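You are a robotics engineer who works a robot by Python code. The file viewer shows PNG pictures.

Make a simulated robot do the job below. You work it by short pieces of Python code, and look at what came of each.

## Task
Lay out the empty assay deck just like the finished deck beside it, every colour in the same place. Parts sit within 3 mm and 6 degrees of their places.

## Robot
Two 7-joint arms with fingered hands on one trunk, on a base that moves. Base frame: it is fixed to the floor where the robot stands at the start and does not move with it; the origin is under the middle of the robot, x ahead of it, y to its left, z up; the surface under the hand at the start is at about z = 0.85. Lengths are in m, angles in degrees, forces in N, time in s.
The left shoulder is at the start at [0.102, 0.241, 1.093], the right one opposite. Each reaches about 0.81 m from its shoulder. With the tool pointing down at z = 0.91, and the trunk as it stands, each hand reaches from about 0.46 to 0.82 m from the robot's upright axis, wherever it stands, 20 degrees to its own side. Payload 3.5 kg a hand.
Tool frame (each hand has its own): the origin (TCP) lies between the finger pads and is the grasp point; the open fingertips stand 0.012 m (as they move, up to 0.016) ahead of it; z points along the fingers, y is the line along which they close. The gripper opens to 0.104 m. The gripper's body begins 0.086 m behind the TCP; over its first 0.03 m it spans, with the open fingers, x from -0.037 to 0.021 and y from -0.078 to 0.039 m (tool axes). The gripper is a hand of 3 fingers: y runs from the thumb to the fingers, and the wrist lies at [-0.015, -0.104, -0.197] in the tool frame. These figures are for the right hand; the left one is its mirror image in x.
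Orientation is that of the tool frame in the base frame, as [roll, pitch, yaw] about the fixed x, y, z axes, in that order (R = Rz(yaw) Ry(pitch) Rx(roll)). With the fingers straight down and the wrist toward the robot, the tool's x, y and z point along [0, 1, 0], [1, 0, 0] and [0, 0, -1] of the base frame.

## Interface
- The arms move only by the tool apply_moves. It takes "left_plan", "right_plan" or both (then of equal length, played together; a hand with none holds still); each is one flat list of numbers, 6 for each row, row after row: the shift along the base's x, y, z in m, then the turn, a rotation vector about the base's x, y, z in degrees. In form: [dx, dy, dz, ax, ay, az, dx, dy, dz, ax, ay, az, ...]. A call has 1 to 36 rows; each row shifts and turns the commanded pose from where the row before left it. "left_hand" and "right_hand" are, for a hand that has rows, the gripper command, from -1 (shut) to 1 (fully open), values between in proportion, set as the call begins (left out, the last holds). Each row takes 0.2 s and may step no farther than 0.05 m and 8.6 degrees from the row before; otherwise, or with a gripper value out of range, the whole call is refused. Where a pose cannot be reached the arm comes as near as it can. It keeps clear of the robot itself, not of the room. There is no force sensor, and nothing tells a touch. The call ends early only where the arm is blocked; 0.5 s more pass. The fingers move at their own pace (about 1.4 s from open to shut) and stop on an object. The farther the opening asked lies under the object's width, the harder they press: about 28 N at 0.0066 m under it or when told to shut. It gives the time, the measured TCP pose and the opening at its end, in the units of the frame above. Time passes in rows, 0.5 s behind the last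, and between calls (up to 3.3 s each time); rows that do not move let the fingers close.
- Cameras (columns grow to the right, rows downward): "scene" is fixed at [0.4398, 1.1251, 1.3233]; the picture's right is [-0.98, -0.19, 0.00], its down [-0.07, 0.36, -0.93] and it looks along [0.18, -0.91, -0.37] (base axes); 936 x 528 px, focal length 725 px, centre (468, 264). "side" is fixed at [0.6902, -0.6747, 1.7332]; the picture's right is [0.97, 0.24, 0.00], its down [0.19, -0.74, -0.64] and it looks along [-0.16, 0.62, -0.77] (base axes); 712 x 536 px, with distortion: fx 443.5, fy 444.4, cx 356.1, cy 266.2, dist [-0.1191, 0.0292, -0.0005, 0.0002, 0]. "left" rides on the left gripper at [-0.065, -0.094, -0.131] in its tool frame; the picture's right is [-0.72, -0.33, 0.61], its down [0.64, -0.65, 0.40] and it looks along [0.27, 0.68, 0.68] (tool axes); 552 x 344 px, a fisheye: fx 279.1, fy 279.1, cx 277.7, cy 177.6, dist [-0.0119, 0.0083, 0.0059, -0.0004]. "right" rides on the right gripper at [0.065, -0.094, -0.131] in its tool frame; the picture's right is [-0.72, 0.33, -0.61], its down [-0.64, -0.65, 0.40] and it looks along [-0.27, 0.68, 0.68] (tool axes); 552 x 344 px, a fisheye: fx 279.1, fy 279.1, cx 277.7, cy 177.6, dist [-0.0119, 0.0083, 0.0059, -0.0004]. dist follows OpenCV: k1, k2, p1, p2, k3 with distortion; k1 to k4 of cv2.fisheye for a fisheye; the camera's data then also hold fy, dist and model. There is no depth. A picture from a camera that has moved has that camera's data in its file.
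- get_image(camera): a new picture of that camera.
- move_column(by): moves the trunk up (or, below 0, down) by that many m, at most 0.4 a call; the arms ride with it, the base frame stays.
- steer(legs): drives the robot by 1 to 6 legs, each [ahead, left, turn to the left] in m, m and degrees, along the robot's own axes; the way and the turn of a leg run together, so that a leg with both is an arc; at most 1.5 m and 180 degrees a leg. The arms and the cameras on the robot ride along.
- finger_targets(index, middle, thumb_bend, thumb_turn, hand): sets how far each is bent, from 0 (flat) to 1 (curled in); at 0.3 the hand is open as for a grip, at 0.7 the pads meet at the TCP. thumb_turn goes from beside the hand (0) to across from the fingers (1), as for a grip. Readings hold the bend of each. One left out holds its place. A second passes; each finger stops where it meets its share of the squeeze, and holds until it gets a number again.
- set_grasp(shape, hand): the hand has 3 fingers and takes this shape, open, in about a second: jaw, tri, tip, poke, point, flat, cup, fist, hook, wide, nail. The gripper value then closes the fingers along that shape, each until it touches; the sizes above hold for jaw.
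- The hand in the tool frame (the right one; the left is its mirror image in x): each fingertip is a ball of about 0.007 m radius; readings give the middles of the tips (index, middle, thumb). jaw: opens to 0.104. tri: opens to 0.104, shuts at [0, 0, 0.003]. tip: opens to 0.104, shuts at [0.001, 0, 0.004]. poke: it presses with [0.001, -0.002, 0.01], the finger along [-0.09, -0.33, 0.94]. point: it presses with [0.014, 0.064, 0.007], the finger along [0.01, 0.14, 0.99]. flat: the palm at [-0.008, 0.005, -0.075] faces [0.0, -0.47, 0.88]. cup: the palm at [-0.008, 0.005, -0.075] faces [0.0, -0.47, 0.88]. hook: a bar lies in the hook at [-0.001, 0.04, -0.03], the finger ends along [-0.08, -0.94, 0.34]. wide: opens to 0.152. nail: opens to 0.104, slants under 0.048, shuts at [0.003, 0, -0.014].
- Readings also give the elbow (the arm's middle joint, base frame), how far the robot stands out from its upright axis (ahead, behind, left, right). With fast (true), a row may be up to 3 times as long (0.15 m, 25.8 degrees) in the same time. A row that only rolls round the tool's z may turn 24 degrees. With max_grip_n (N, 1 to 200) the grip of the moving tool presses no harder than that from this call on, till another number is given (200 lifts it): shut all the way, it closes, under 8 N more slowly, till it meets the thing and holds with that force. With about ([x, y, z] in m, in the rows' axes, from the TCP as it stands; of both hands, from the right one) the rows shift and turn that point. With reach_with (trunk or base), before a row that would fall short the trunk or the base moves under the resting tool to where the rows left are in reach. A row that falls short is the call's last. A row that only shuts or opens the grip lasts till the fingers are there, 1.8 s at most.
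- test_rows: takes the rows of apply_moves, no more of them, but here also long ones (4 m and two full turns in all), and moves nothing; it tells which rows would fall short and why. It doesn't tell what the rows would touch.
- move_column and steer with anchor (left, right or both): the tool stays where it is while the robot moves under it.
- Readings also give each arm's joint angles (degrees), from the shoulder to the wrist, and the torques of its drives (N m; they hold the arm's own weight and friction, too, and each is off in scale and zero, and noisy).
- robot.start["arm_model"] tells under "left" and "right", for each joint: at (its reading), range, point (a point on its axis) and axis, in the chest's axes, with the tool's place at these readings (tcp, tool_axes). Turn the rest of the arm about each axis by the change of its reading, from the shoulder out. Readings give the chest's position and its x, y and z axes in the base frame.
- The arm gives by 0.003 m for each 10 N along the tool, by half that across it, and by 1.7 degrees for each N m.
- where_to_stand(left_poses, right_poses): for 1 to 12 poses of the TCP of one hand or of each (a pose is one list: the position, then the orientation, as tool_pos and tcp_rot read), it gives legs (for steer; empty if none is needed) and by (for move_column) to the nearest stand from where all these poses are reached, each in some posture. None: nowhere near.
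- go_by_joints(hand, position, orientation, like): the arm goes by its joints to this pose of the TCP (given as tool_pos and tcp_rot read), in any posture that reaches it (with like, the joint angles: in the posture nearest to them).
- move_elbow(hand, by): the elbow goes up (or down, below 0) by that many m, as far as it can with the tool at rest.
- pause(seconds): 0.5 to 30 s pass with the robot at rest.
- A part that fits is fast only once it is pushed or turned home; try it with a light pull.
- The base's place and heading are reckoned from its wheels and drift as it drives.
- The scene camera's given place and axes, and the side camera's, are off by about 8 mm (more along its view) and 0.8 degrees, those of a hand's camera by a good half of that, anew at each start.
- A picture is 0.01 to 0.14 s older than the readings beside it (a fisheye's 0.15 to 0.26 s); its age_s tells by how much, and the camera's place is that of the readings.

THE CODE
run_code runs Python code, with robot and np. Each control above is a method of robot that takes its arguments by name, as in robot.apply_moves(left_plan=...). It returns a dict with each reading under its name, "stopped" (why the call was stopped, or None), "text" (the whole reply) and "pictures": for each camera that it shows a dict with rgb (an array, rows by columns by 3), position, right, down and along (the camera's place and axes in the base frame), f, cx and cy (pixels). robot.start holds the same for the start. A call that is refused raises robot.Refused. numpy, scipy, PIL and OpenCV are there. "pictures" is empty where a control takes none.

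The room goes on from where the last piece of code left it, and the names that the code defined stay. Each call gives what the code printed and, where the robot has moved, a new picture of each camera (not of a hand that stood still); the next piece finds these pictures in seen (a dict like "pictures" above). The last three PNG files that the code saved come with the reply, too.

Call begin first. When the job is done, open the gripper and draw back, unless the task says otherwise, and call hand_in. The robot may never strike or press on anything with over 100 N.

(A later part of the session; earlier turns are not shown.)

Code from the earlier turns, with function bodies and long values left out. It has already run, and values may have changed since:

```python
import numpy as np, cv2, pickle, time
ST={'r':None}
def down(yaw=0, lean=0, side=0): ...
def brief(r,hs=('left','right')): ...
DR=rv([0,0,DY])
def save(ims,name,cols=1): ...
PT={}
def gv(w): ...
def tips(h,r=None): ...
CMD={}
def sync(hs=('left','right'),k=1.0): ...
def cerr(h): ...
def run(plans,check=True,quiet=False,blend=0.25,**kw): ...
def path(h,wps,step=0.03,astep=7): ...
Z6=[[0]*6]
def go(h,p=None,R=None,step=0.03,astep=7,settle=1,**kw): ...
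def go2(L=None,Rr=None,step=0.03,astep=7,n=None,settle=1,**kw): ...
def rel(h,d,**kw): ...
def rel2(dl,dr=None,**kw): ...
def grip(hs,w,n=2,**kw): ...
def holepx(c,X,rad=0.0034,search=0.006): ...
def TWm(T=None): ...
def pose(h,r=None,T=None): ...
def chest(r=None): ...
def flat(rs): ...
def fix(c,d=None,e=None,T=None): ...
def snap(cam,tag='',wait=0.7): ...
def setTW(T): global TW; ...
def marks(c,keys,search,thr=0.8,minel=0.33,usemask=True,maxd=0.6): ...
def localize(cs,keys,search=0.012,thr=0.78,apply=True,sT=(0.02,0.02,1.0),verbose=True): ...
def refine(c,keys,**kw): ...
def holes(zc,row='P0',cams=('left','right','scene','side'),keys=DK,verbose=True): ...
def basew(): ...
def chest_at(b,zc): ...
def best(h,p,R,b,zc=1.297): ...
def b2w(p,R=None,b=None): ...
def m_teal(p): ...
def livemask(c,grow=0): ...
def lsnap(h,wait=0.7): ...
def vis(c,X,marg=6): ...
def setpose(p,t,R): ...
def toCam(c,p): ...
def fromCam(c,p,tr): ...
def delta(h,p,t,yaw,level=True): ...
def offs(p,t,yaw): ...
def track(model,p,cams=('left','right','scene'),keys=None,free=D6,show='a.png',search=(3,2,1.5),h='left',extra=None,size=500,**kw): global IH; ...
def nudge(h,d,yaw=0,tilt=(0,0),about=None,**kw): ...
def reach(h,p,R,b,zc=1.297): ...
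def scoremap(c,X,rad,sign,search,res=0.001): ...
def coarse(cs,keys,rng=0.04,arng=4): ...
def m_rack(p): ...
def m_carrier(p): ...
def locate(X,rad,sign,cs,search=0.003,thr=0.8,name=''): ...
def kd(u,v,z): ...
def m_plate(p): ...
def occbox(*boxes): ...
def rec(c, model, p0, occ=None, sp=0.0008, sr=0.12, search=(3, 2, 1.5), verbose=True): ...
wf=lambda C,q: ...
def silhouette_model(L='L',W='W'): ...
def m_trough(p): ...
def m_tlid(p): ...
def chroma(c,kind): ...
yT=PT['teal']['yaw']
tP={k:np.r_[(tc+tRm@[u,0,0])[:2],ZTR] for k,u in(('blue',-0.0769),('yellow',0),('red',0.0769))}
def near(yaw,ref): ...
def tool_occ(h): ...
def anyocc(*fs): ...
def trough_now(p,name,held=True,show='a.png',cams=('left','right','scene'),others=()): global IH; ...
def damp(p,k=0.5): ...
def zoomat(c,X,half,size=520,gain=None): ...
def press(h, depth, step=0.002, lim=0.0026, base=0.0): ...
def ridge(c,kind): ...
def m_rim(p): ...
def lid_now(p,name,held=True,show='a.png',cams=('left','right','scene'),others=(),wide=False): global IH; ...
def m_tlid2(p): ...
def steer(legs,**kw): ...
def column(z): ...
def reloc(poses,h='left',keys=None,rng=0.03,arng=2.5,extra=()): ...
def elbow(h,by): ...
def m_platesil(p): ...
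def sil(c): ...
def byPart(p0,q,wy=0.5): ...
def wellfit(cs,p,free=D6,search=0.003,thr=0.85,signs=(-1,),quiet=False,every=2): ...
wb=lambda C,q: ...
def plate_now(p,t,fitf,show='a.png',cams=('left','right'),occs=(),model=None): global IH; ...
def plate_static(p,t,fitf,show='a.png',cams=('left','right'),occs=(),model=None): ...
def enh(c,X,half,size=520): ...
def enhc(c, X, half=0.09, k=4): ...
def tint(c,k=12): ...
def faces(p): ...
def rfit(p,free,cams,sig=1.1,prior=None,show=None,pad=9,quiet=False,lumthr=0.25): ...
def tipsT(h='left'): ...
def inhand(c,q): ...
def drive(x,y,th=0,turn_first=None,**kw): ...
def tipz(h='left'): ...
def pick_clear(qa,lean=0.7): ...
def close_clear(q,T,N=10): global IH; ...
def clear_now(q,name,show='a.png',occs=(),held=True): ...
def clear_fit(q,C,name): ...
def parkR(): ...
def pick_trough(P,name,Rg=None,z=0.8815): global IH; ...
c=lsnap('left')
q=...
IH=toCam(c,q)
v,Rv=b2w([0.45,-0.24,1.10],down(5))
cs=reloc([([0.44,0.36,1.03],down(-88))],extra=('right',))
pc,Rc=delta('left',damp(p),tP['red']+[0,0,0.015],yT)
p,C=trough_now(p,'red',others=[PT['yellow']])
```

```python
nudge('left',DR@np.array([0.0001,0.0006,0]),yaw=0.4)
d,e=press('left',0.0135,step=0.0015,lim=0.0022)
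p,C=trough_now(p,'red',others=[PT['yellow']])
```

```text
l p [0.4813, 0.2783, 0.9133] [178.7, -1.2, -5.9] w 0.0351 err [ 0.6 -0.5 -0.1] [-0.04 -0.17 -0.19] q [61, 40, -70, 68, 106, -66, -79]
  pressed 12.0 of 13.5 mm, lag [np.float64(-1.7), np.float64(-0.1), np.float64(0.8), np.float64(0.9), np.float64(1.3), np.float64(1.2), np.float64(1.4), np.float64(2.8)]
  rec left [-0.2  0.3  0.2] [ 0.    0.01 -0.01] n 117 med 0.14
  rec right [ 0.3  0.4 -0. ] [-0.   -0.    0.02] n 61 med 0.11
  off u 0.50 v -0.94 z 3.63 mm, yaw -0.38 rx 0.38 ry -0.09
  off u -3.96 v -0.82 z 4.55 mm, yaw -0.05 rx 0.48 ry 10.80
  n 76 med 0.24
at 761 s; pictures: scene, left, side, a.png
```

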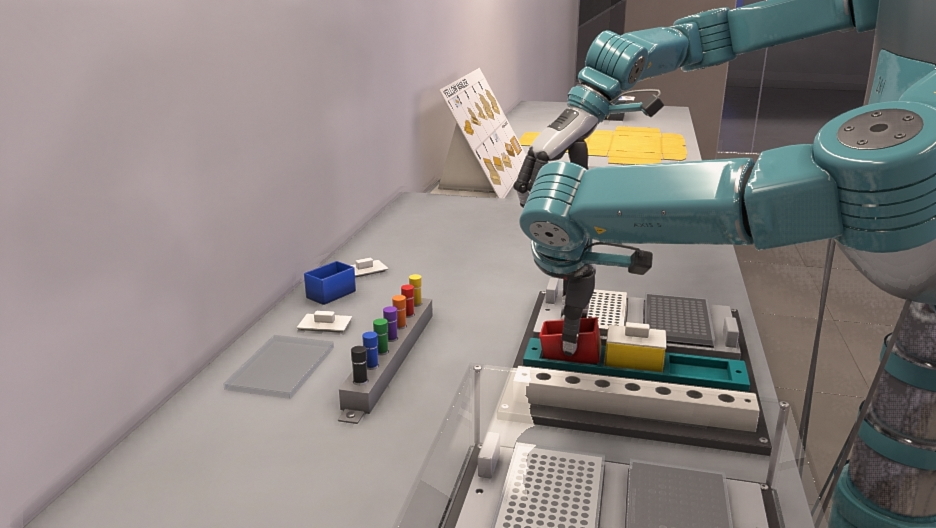

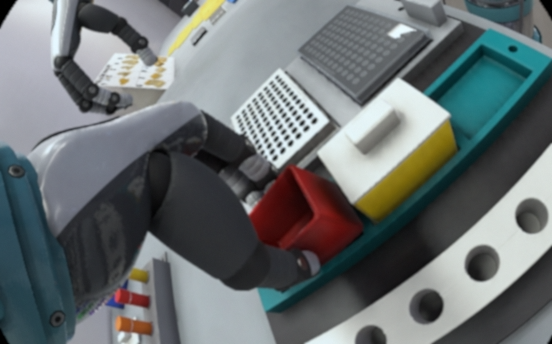

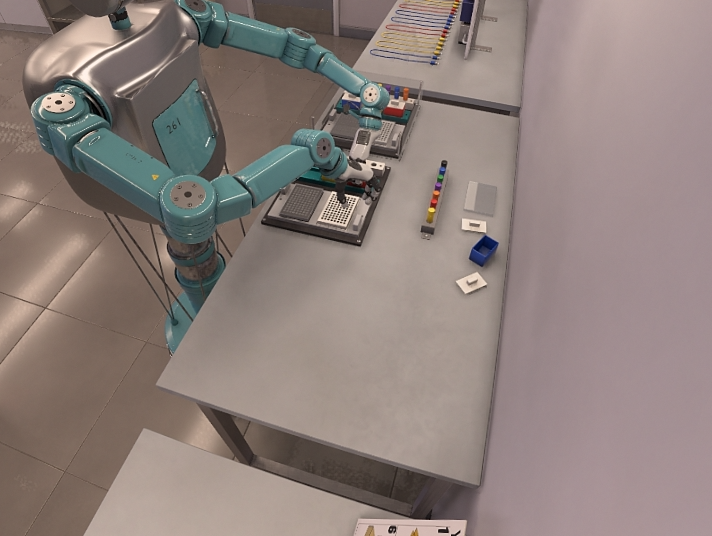

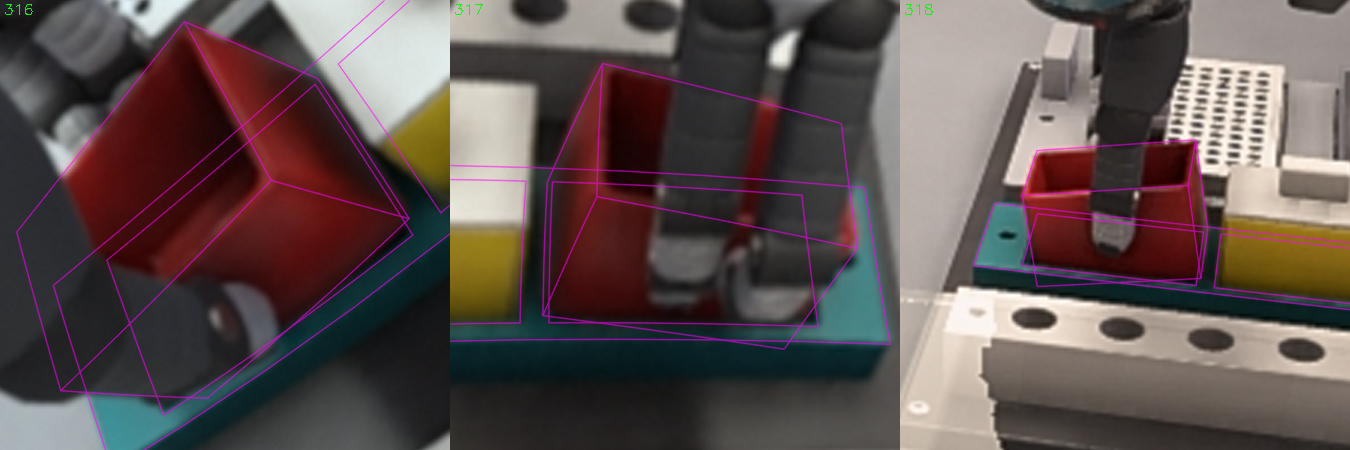

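```python
nudge('left',[0,0,0.022],step=0.004)
p,C=trough_now(p,'red',others=[PT['yellow']],show=None)
pc,Rc=delta('left',p,tP['red']+[0,0,0.016],yT); go('left',pc,Rc,step=0.004,astep=2.5)
p,C=trough_now(p,'red',others=[PT['yellow']])
```

```text
l p [0.4812, 0.2796, 0.9237] [178.8, -1.3, -5.8] w 0.0362 err [0.5 0.8 0.3] [ 0.05 -0.28 -0.09] q [62, 41, -70, 70, 106, -67, -77]
  rec left [-0.6  0.2 -0. ] [-0.    0.02  0.04] n 148 med 0.18
  rec right [ 0.4  0.4 -0. ] [-0.    0.   -0.09] n 76 med 0.11
  off u -4.82 v 0.25 z 22.59 mm, yaw 0.01 rx 0.43 ry 10.87
  off u -1.61 v 0.93 z 22.54 mm, yaw -0.21 rx -0.25 ry 3.41
  n 175 med 0.20
l p [0.48, 0.2779, 0.916] [179.1, -4.6, -5.8] w 0.0362 err [-0.4  0.1 -0.7] [ 0.11 -0.17 -0.28] q [60, 42, -69, 74, 104, -63, -77]
  rec left [-0.2  0.4  0.1] [0.   0.   0.06] n 143 med 0.16
  rec right [0.4 0.2 0. ] [-0.   -0.   -0.16] n 80 med 0.22
  off u -0.10 v 0.03 z 16.38 mm, yaw -0.19 rx 0.08 ry -0.00
  off u -0.80 v -0.32 z 15.40 mm, yaw 0.06 rx 0.59 ry 0.65
  n 176 med 0.24
at 765 s; pictures: scene, left, side, a.png
```

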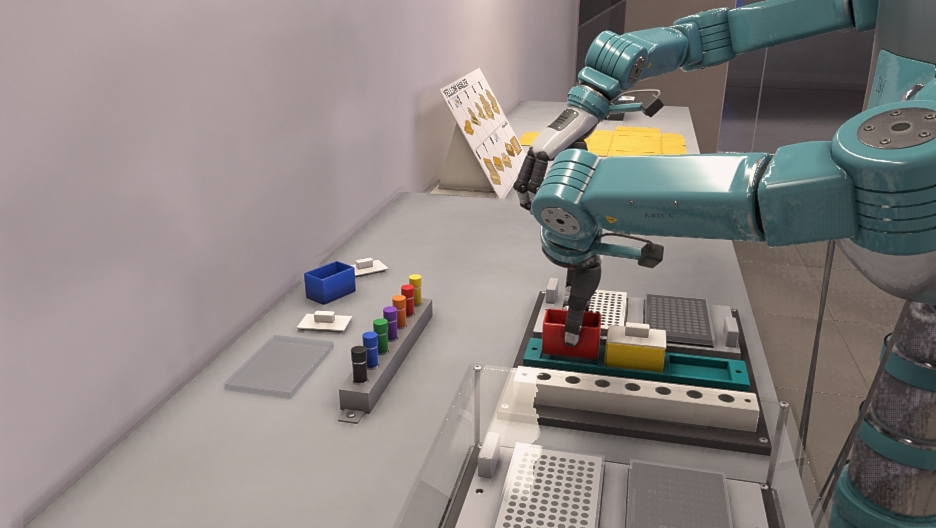

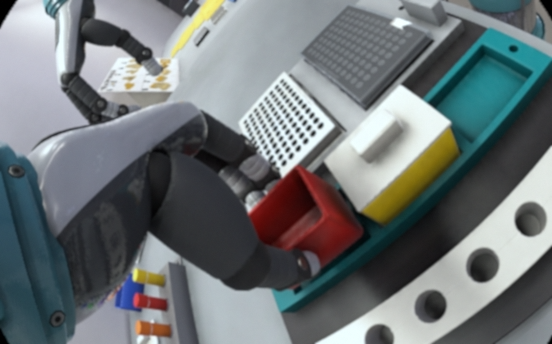

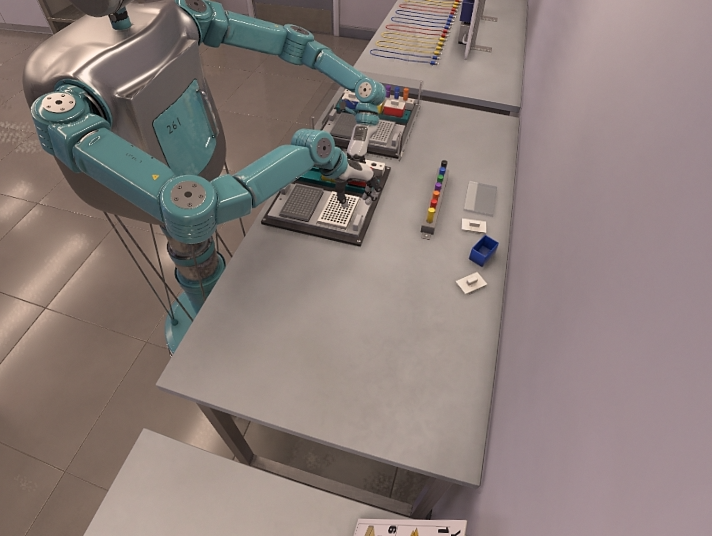

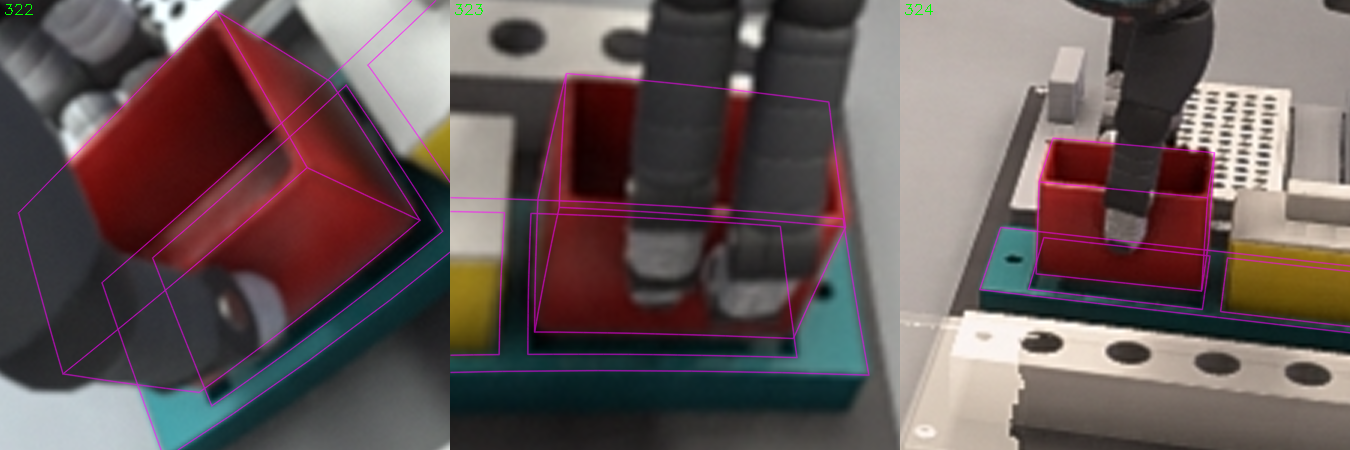

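```python
nudge('left',DR@np.array([0.0010,0.0003,-0.0045]),step=0.003)
p,C=trough_now(p,'red',others=[PT['yellow']])
t=tP['red']+[0,0,0.009]
save([zoomat(C[0],t+DR@[-0.03,0.015,0],0.02,size=500),zoomat(C[1],t+DR@[0,-0.022,0],0.045,size=500),zoomat(C[2],t+DR@[0,0.022,0],0.045,size=500)],'b.png',3)
```

```text
l p [0.4805, 0.2786, 0.9131] [179.1, -4.5, -5.8] w 0.0357 err [-0.8  0.5  1.1] [ 0.09 -0.03 -0.21] q [60, 42, -69, 73, 104, -63, -78]
  rec left [-0.2  0.3  0.2] [ 0.    0.   -0.07] n 121 med 0.14
  rec right [ 0.6  0.2 -0. ] [-0.    0.   -0.08] n 89 med 0.15
  off u 0.22 v -0.22 z 11.64 mm, yaw -0.04 rx 0.63 ry 0.62
  off u -0.07 v -0.55 z 11.30 mm, yaw -0.08 rx -0.46 ry 1.10
  n 169 med 0.23
at 766 s; pictures: scene, left, side, a.png, b.png
```

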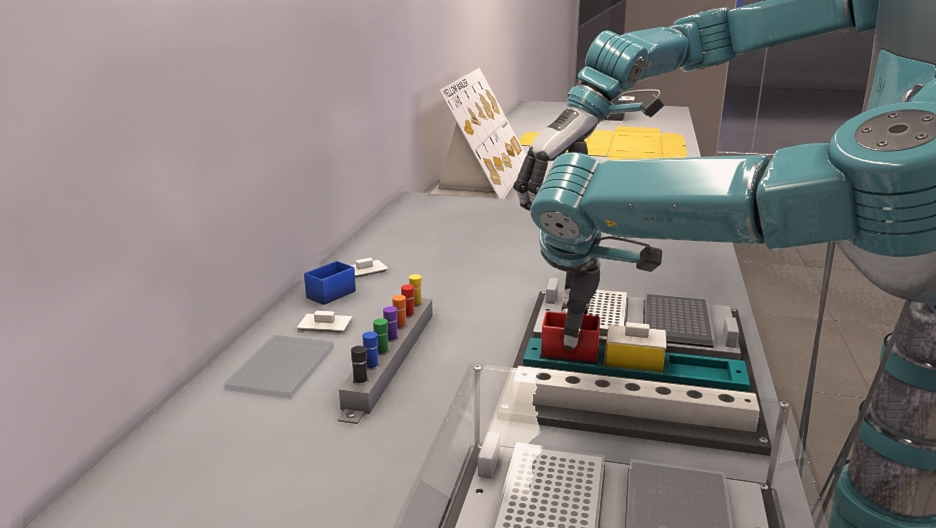

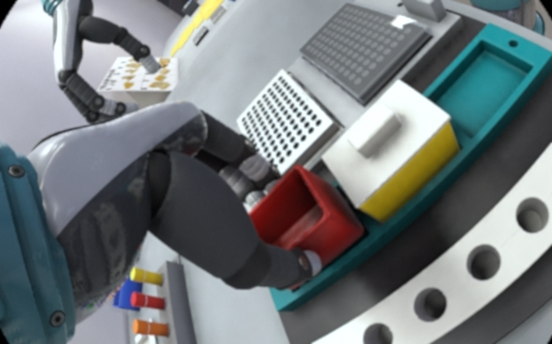

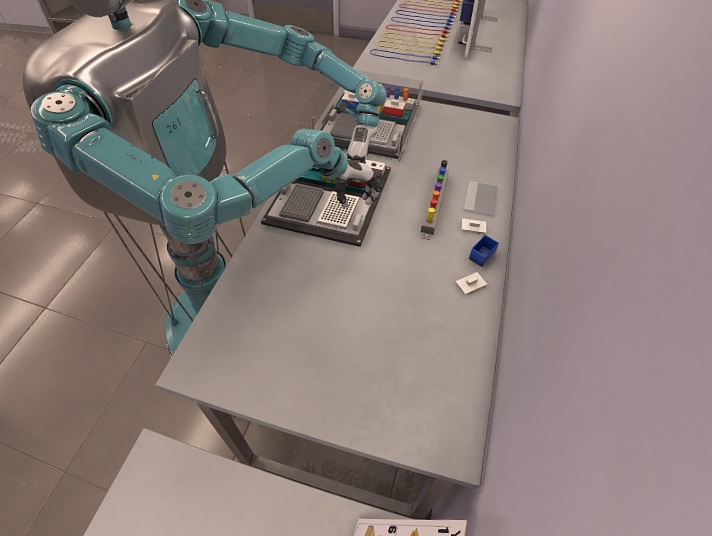

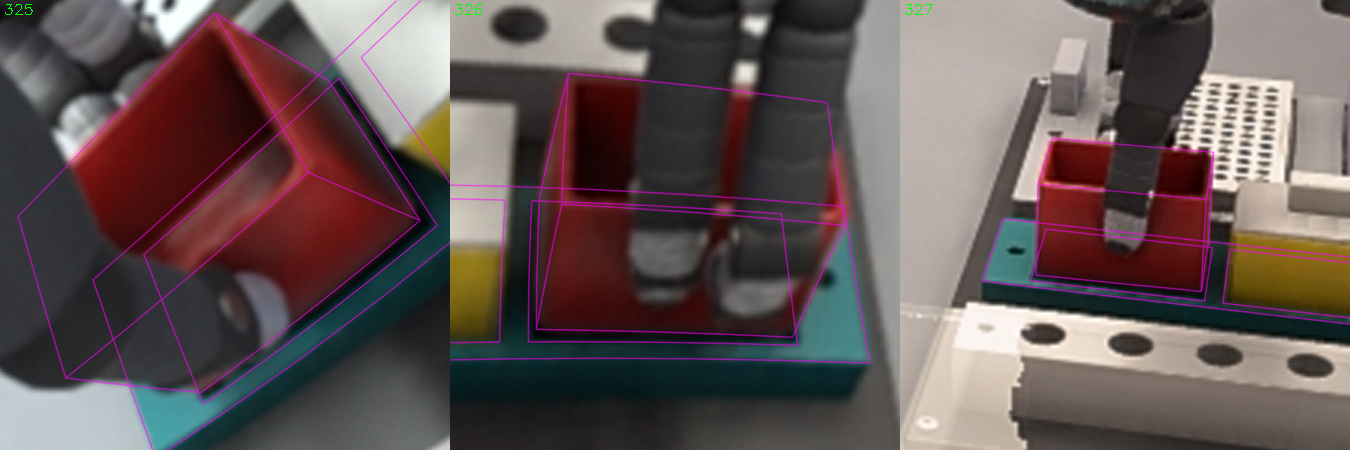

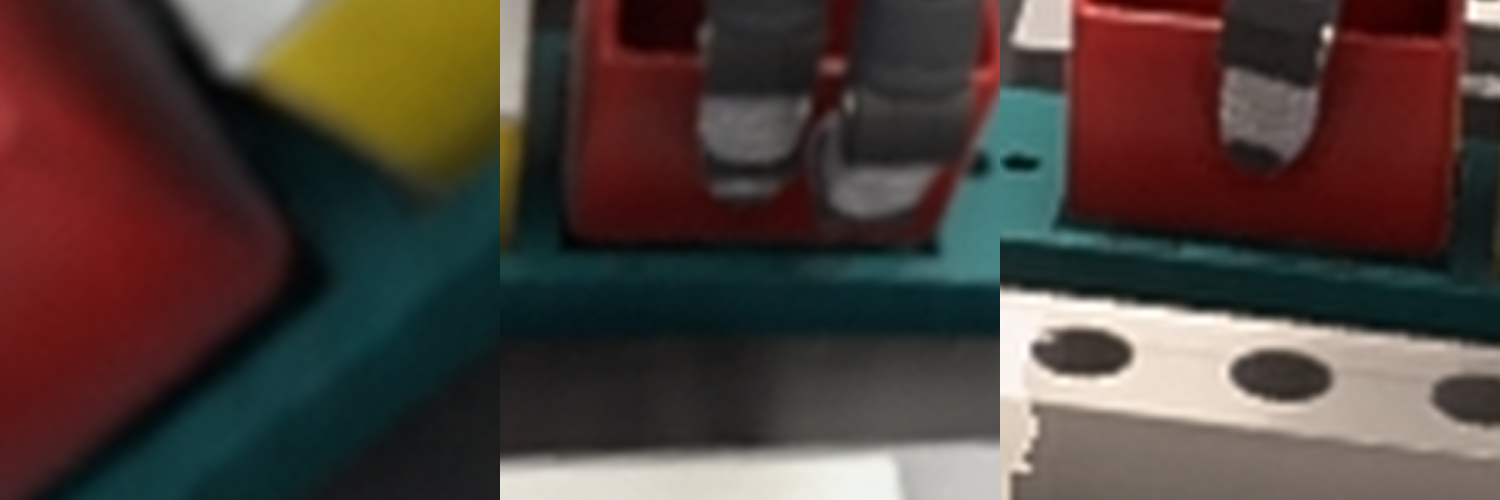

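```python
nudge('left',DR@np.array([0.0006,0.0004,0]))
d,e=press('left',0.0045,step=0.0015,lim=0.0022)
p,C=trough_now(p,'red',others=[PT['yellow']])
```

```text
l p [0.4824, 0.2778, 0.9114] [179.1, -4.5, -5.8] w 0.0357 err [ 0.5 -0.5 -0.6] [ 0.09 -0.03 -0.21] q [60, 42, -69, 72, 104, -63, -78]
  pressed 4.5 of 4.5 mm, lag [np.float64(1.1), np.float64(0.4), np.float64(1.0)]
  rec left [-0.2  0.3  0.2] [ 0.    0.   -0.04] n 117 med 0.15
  rec right [0.1 0.4 0.1] [-0.   -0.01  0.04] n 75 med 0.23
  off u 0.72 v -0.32 z 7.07 mm, yaw -0.05 rx -0.42 ry 1.02
  off u 2.75 v 0.79 z 7.91 mm, yaw -0.21 rx 3.36 ry -2.33
  n 93 med 0.24
at 769 s; pictures: scene, left, side, a.png
```

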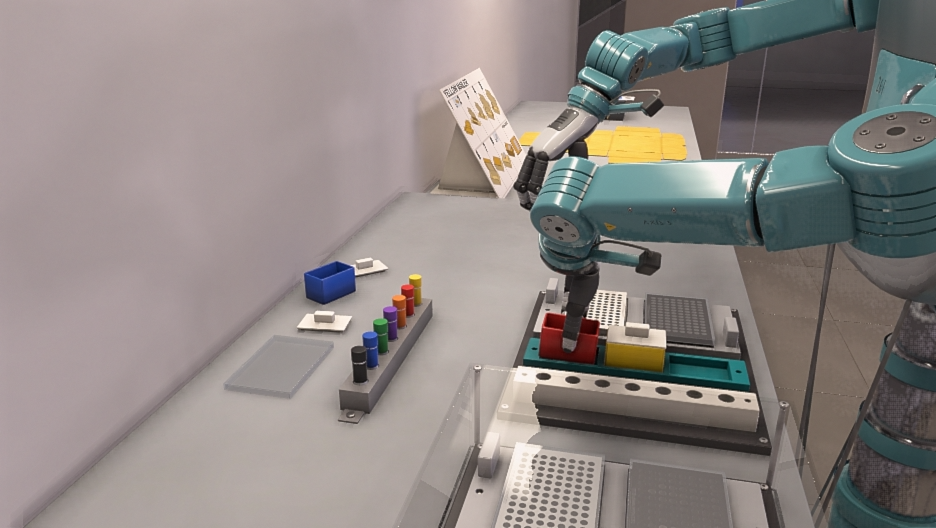

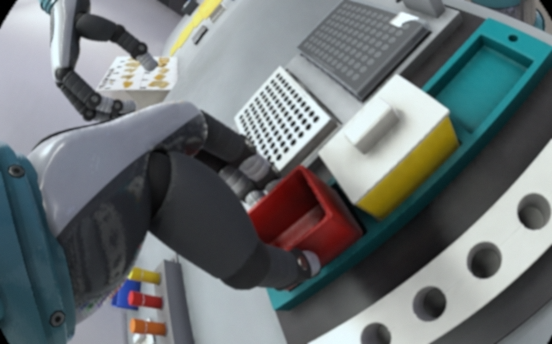

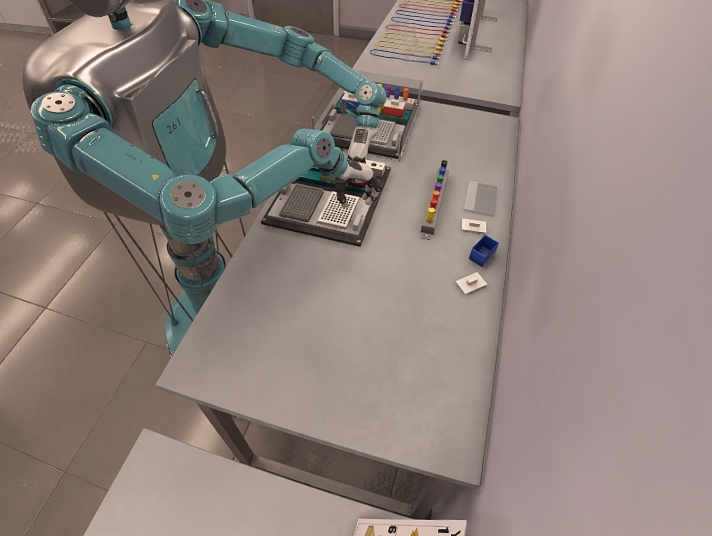

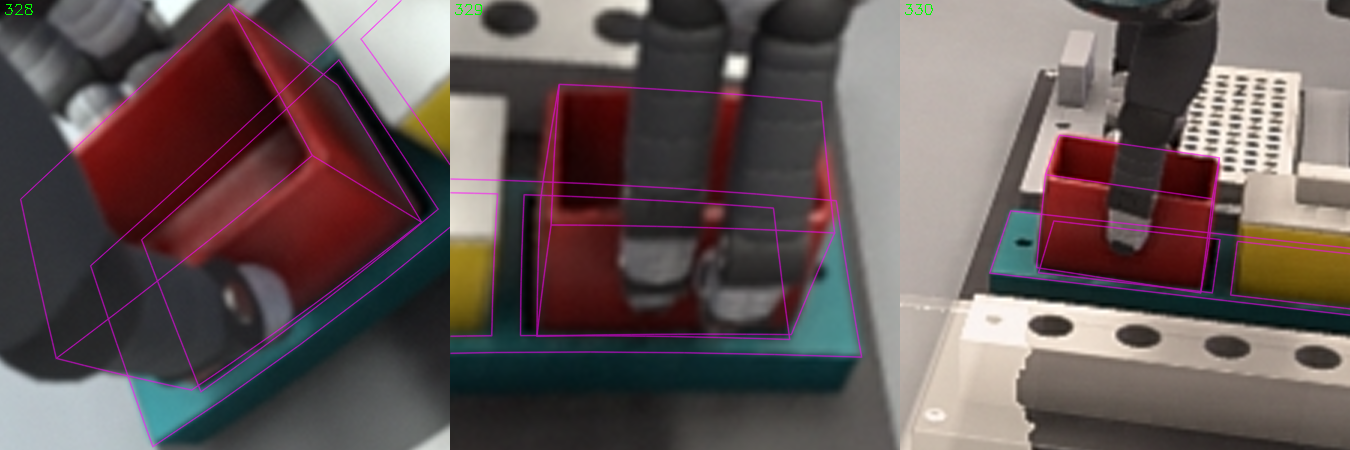

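```python
nudge('left',DR@np.array([-0.0015,0,0.0005]))
p2,C=trough_now(p,'red',others=[PT['yellow']])
t=tP['red']+[0,0,0.009]
save([zoomat(C[0],t+DR@[-0.03,0.015,0],0.02,size=500),zoomat(C[1],t+DR@[0,-0.022,0],0.045,size=500),zoomat(C[2],t+DR@[0,0.022,0],0.045,size=500)],'b.png',3)
```

```text
l p [0.4822, 0.278, 0.9088] [179.2, -4.6, -5.8] w 0.036 err [ 1.8 -0.4  0.8] [ 0.18 -0.13 -0.21] q [59, 42, -69, 72, 103, -62, -78]
  rec left [-0.4  0.3  0. ] [ 0. -0. -0.] n 122 med 0.17
  rec right [0.3 0.3 0. ] [-0.   -0.    0.01] n 68 med 0.18
  off u 1.61 v 0.72 z 8.10 mm, yaw -0.19 rx 3.30 ry -2.35
  off u 1.73 v 0.84 z 8.12 mm, yaw -0.22 rx 3.40 ry -2.18
  n 104 med 0.26
at 770 s; pictures: scene, side, a.png, b.png
```

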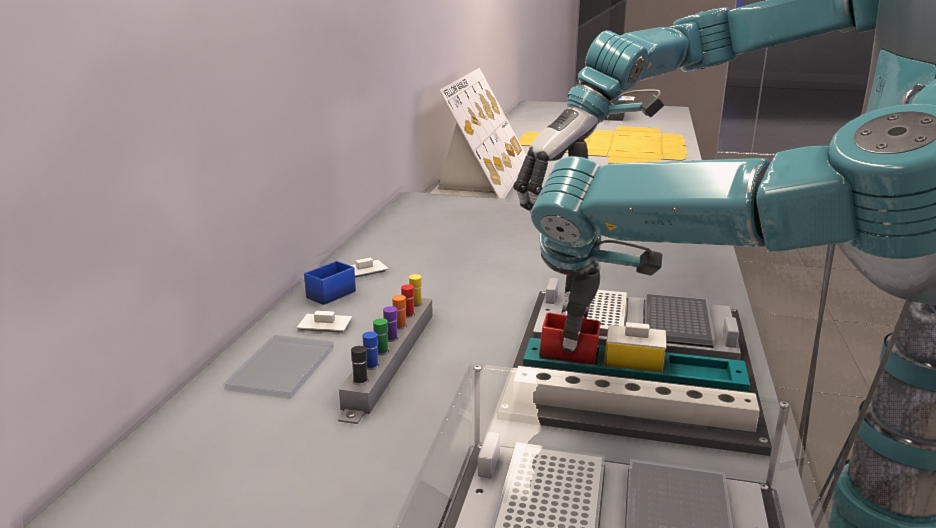

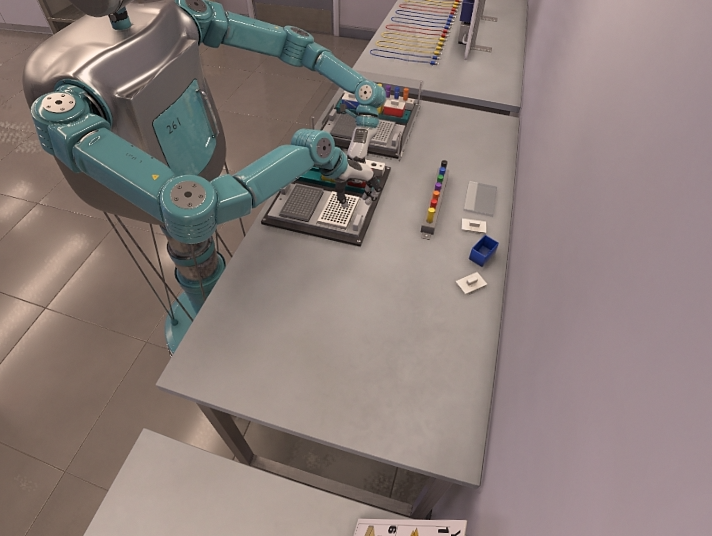

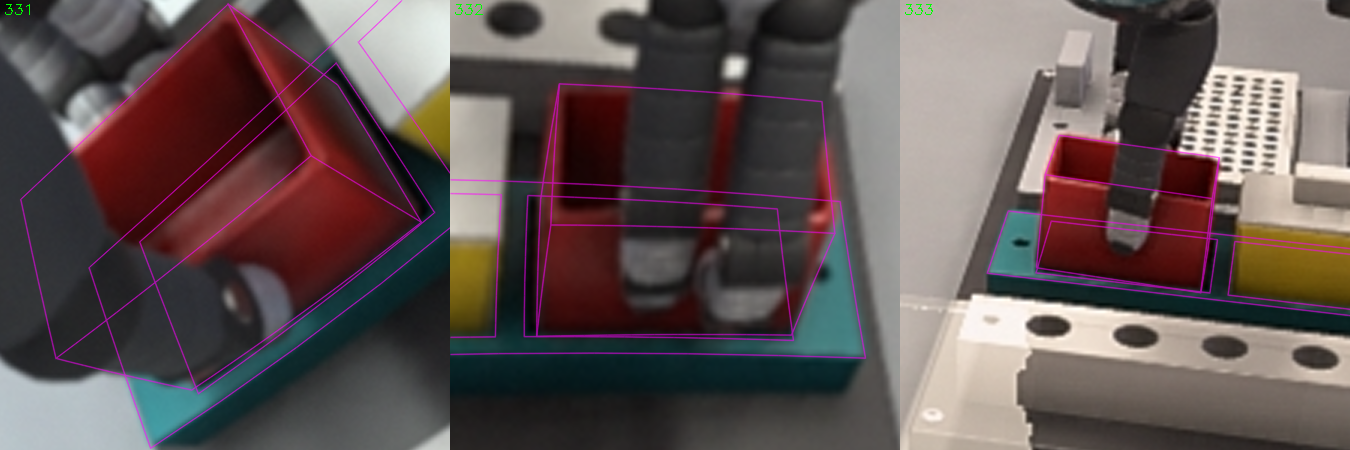

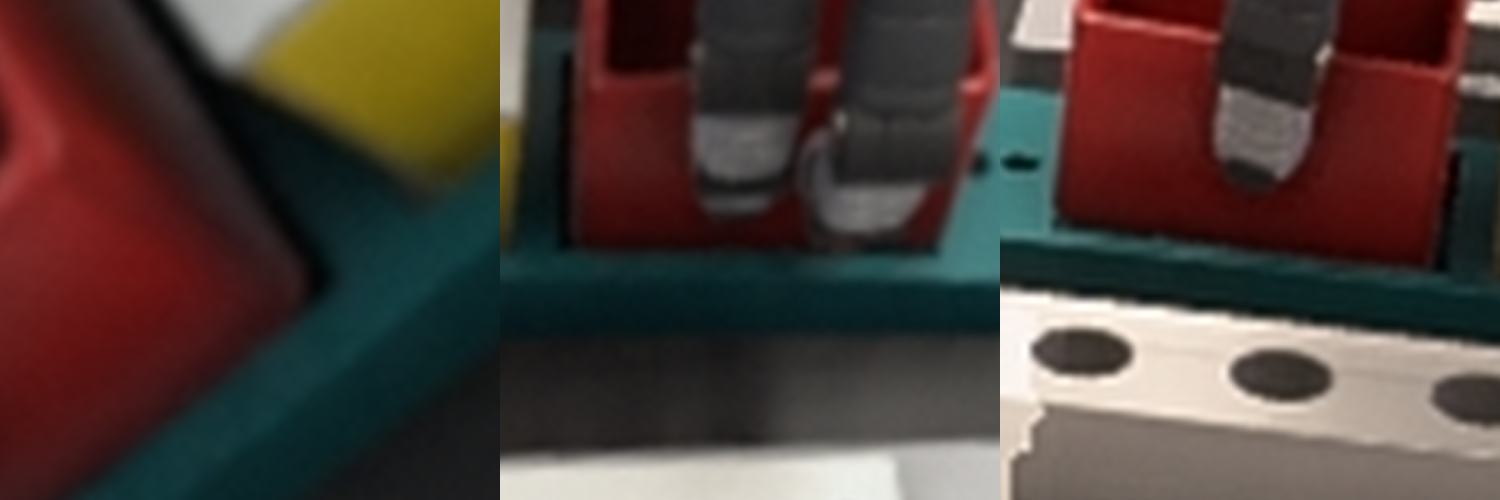

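```python
nudge('left',DR@np.array([-0.0014,0,0.0]))
p2,C=trough_now(p2,'red',others=[PT['yellow']])
save([zoomat(C[0],t+DR@[-0.03,0.015,0],0.02,size=500),zoomat(C[1],t+DR@[0,-0.022,0],0.045,size=500),zoomat(C[2],t+DR@[0,0.022,0],0.045,size=500)],'b.png',3)
```

```text
l p [0.4798, 0.2787, 0.9086] [179.1, -4.6, -5.8] w 0.036 err [0.8 0.1 0.6] [ 0.08 -0.13 -0.21] q [59, 42, -69, 73, 103, -62, -78]
  rec left [-0.3  0.3  0.1] [ 0.    0.   -0.02] n 117 med 0.14
  rec right [ 0.6  0.2 -0. ] [-0.    0.   -0.23] n 84 med 0.16
  off u -0.10 v 1.14 z 7.99 mm, yaw -0.22 rx 3.37 ry -2.16
  off u -0.33 v 0.79 z 8.03 mm, yaw -0.29 rx 3.34 ry -1.19
  n 107 med 0.21
at 772 s; pictures: scene, side, a.png, b.png
```

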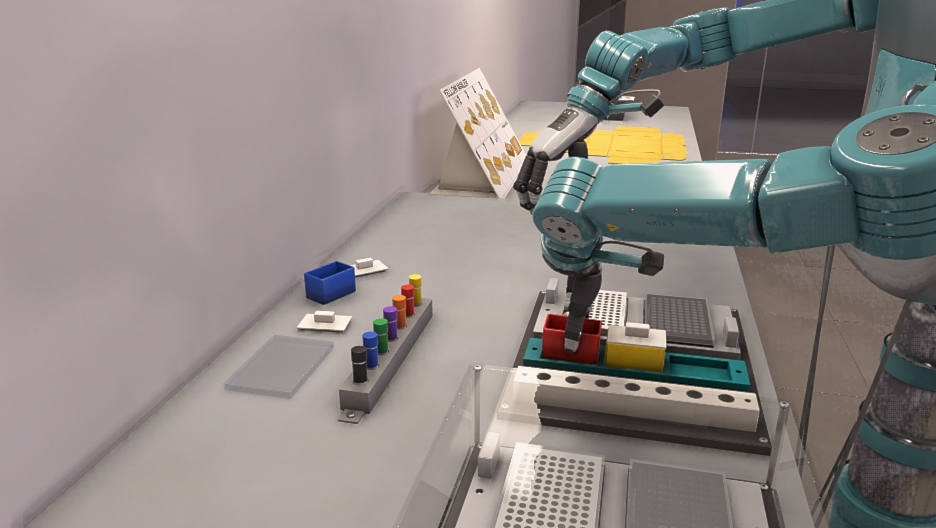

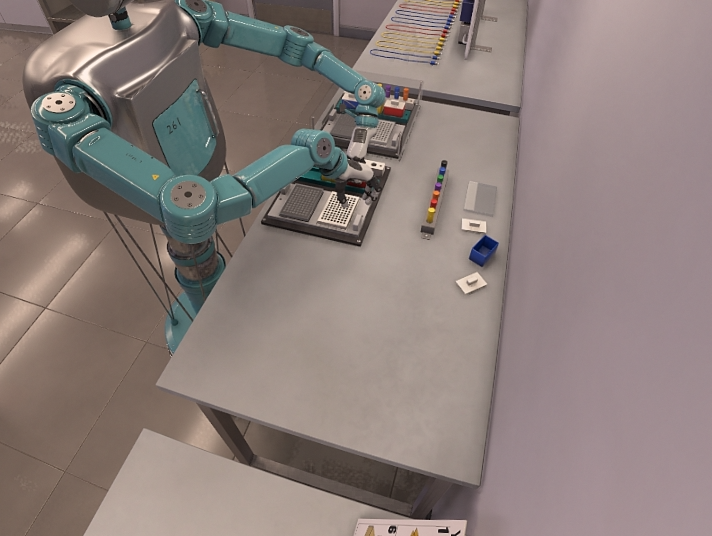

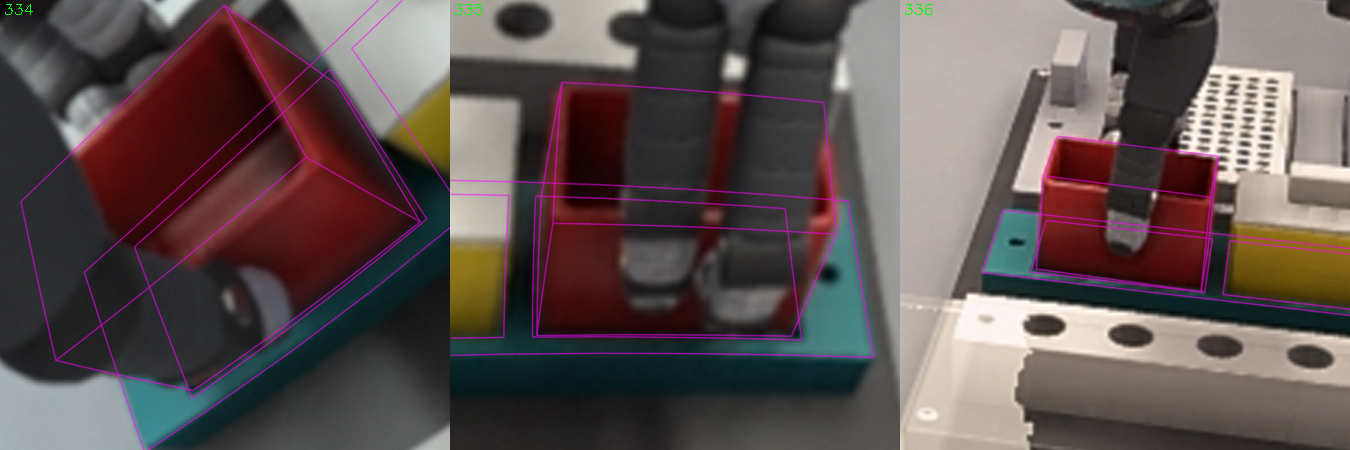

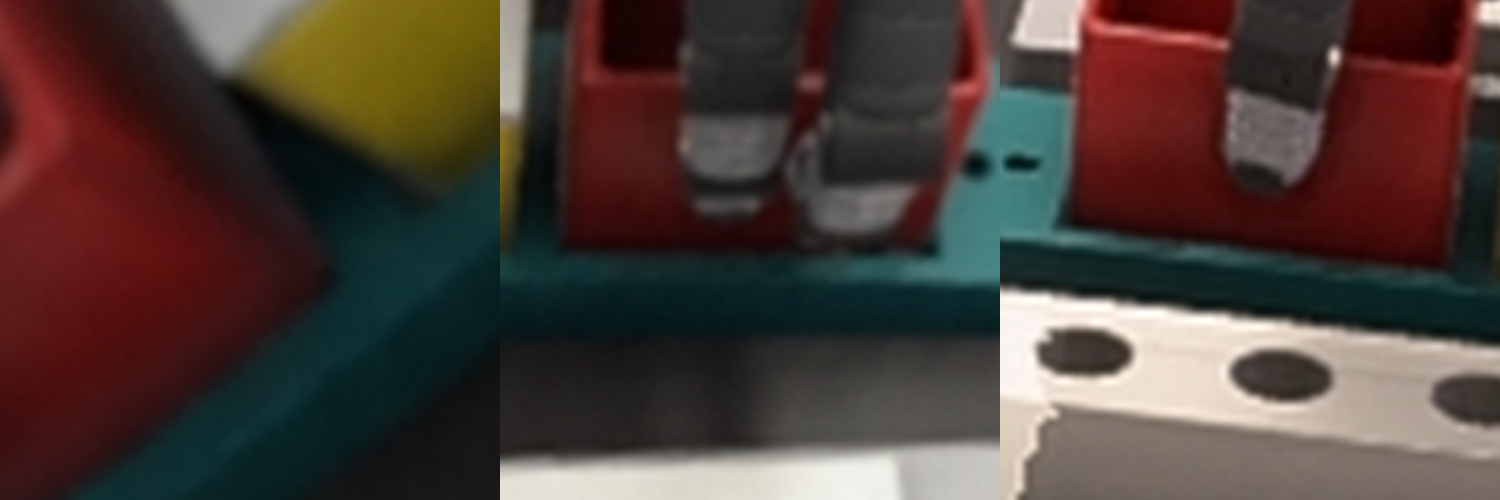

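```python
nudge('left',DR@np.array([0.0003,-0.0003,0.0]))
d,e=press('left',0.003,step=0.001,lim=0.0022)
p2,C=trough_now(p2,'red',others=[PT['yellow']])
save([zoomat(C[0],t+DR@[-0.03,0.015,0],0.02,size=500),zoomat(C[1],t+DR@[0,-0.022,0],0.045,size=500),zoomat(C[2],t+DR@[0,0.022,0],0.045,size=500)],'b.png',3)
```

```text
l p [0.4791, 0.2783, 0.9069] [179.1, -4.5, -5.9] w 0.0371 err [-0.2 -0.  -1.1] [ 0.09 -0.03 -0.31] q [59, 42, -69, 73, 103, -62, -78]
  pressed 3.0 of 3.0 mm, lag [np.float64(0.5), np.float64(0.5), np.float64(1.0)]
  rec left [-0.2  0.2  0. ] [ 0.    0.   -0.07] n 116 med 0.15
  rec right [ 0.6  0.3 -0. ] [-0.    0.   -0.01] n 60 med 0.13
  off u 0.25 v 0.38 z 4.43 mm, yaw -0.35 rx 3.40 ry -1.14
  off u -0.07 v 0.65 z 4.98 mm, yaw -0.19 rx 3.29 ry -0.23
  n 70 med 0.22
at 774 s; pictures: scene, left, side, a.png, b.png
```

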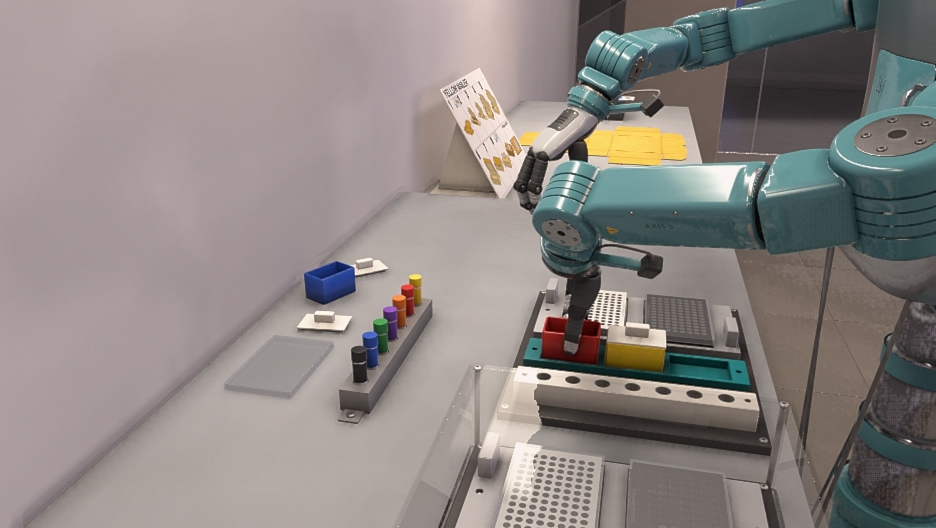

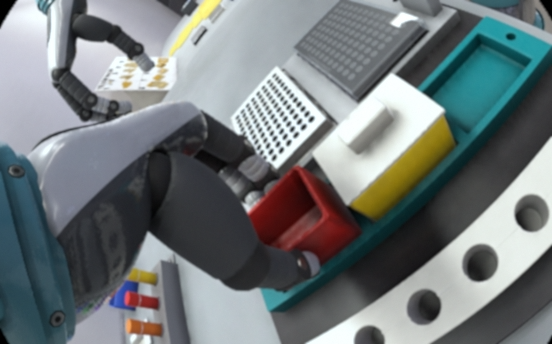

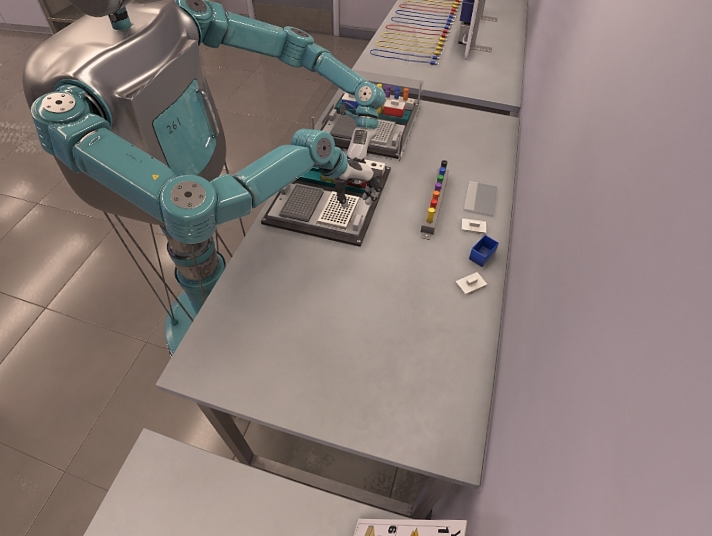

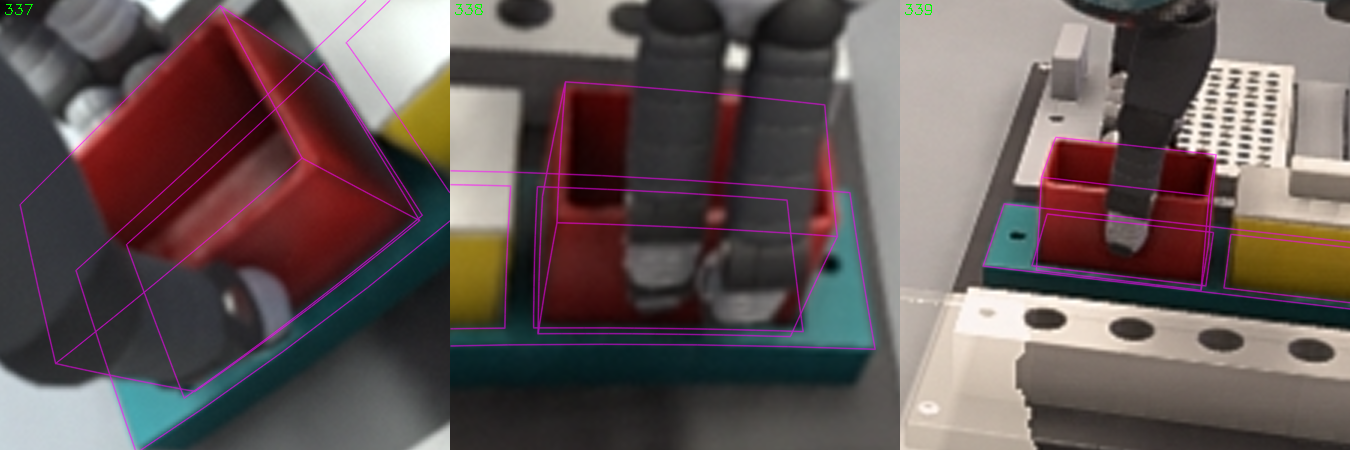

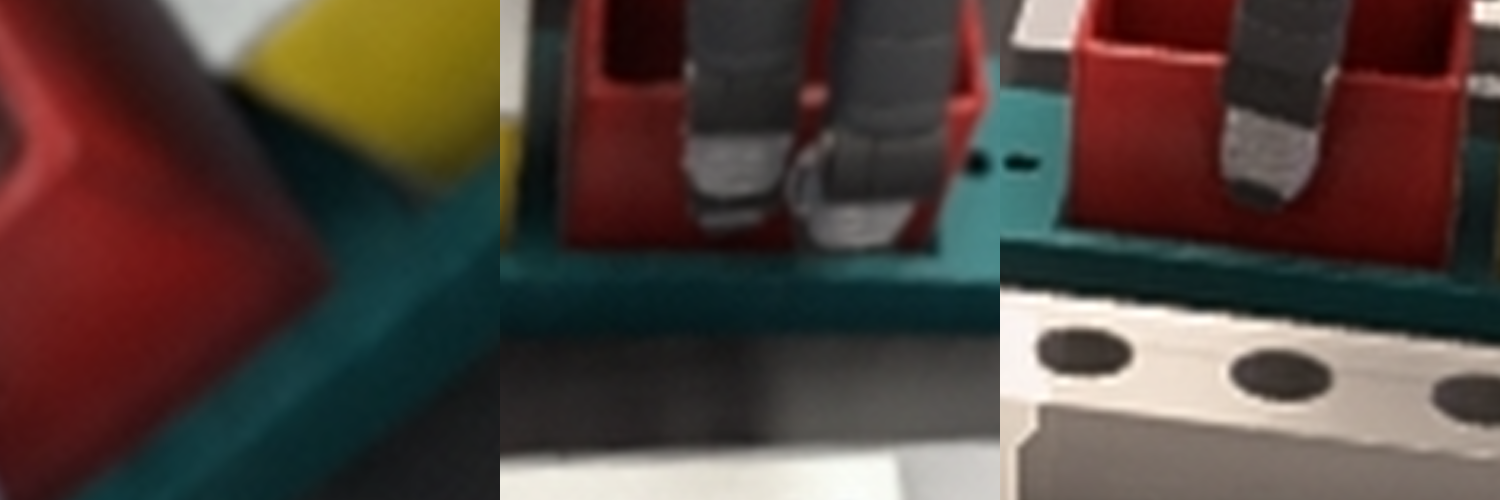

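```python
nudge('left',DR@np.array([0.0003,0.0,0.0]))
d,e=press('left',0.0075,step=0.0015,lim=0.0018)
p2,C=trough_now(p2,'red',others=[PT['yellow']],show=None)
if p2['z']-tP['red'][2]<0.0012:
    grip('left',0.058,n=4); nudge('left',[0,0,0.03],step=0.006); rel('left',[0,0,0.03])
    qs=dict(p2,x=tP['red'][0],y=tP['red'][1],z=0.8685,yaw=yT,rx=0,ry=0)
    p3,C=trough_now(qs,'red',held=False,others=[PT['yellow']])
```

```text
l p [0.4808, 0.277, 0.906] [179.1, -4.5, -5.8] w 0.0371 err [ 1.3 -1.2  1. ] [ 0.09 -0.03 -0.21] q [59, 42, -69, 72, 103, -62, -79]
  pressed 7.5 of 7.5 mm, lag [np.float64(0.1), np.float64(-0.3), np.float64(-0.2), np.float64(0.7), np.float64(1.7)]
  rec left [-0.1  0.1  0.2] [ 0.    0.   -0.15] n 111 med 0.13
  rec right [ 0.6  0.3 -0. ] [-0.  0.  0.] n 60 med 0.12
  off u 0.39 v 0.58 z -1.36 mm, yaw -0.28 rx 3.31 ry -0.18
  off u 0.09 v 1.04 z -1.18 mm, yaw -0.43 rx 3.33 ry -0.09
  n 75 med 0.26
l p [0.481, 0.279, 0.8983] [179.1, -4.5, -5.8] w 0.0583 err [1.4 0.8 0.8] [ 0.09 -0.03 -0.21] q [58, 41, -69, 71, 103, -62, -80]
l p [0.479, 0.2791, 0.9274] [179.1, -4.6, -5.9] w 0.0583 err [-0.7  0.8 -0.1] [ 0.08 -0.13 -0.31] q [61, 44, -70, 75, 104, -63, -76]
l p [0.4775, 0.2777, 0.9589] [179.1, -4.6, -5.8] w 0.0583 err [-2.1 -0.7  1.4] [ 0.08 -0.13 -0.21] q [64, 45, -69, 79, 104, -65, -72]
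  rec left [ 0.7  0.  -0. ] [ 0.   -0.01 -0.04] n 127 med 0.14
  rec right [ 0.5  0.3 -0. ] [-0.    0.   -0.01] n 56 med 0.09
  off u 0.00 v 0.00 z -1.20 mm, yaw 0.00 rx 0.00 ry 0.00
  off u 0.87 v 2.13 z -0.60 mm, yaw 1.43 rx 4.84 ry -1.01
  n 117 med 0.16
at 783 s; pictures: scene, left, side, a.png
```

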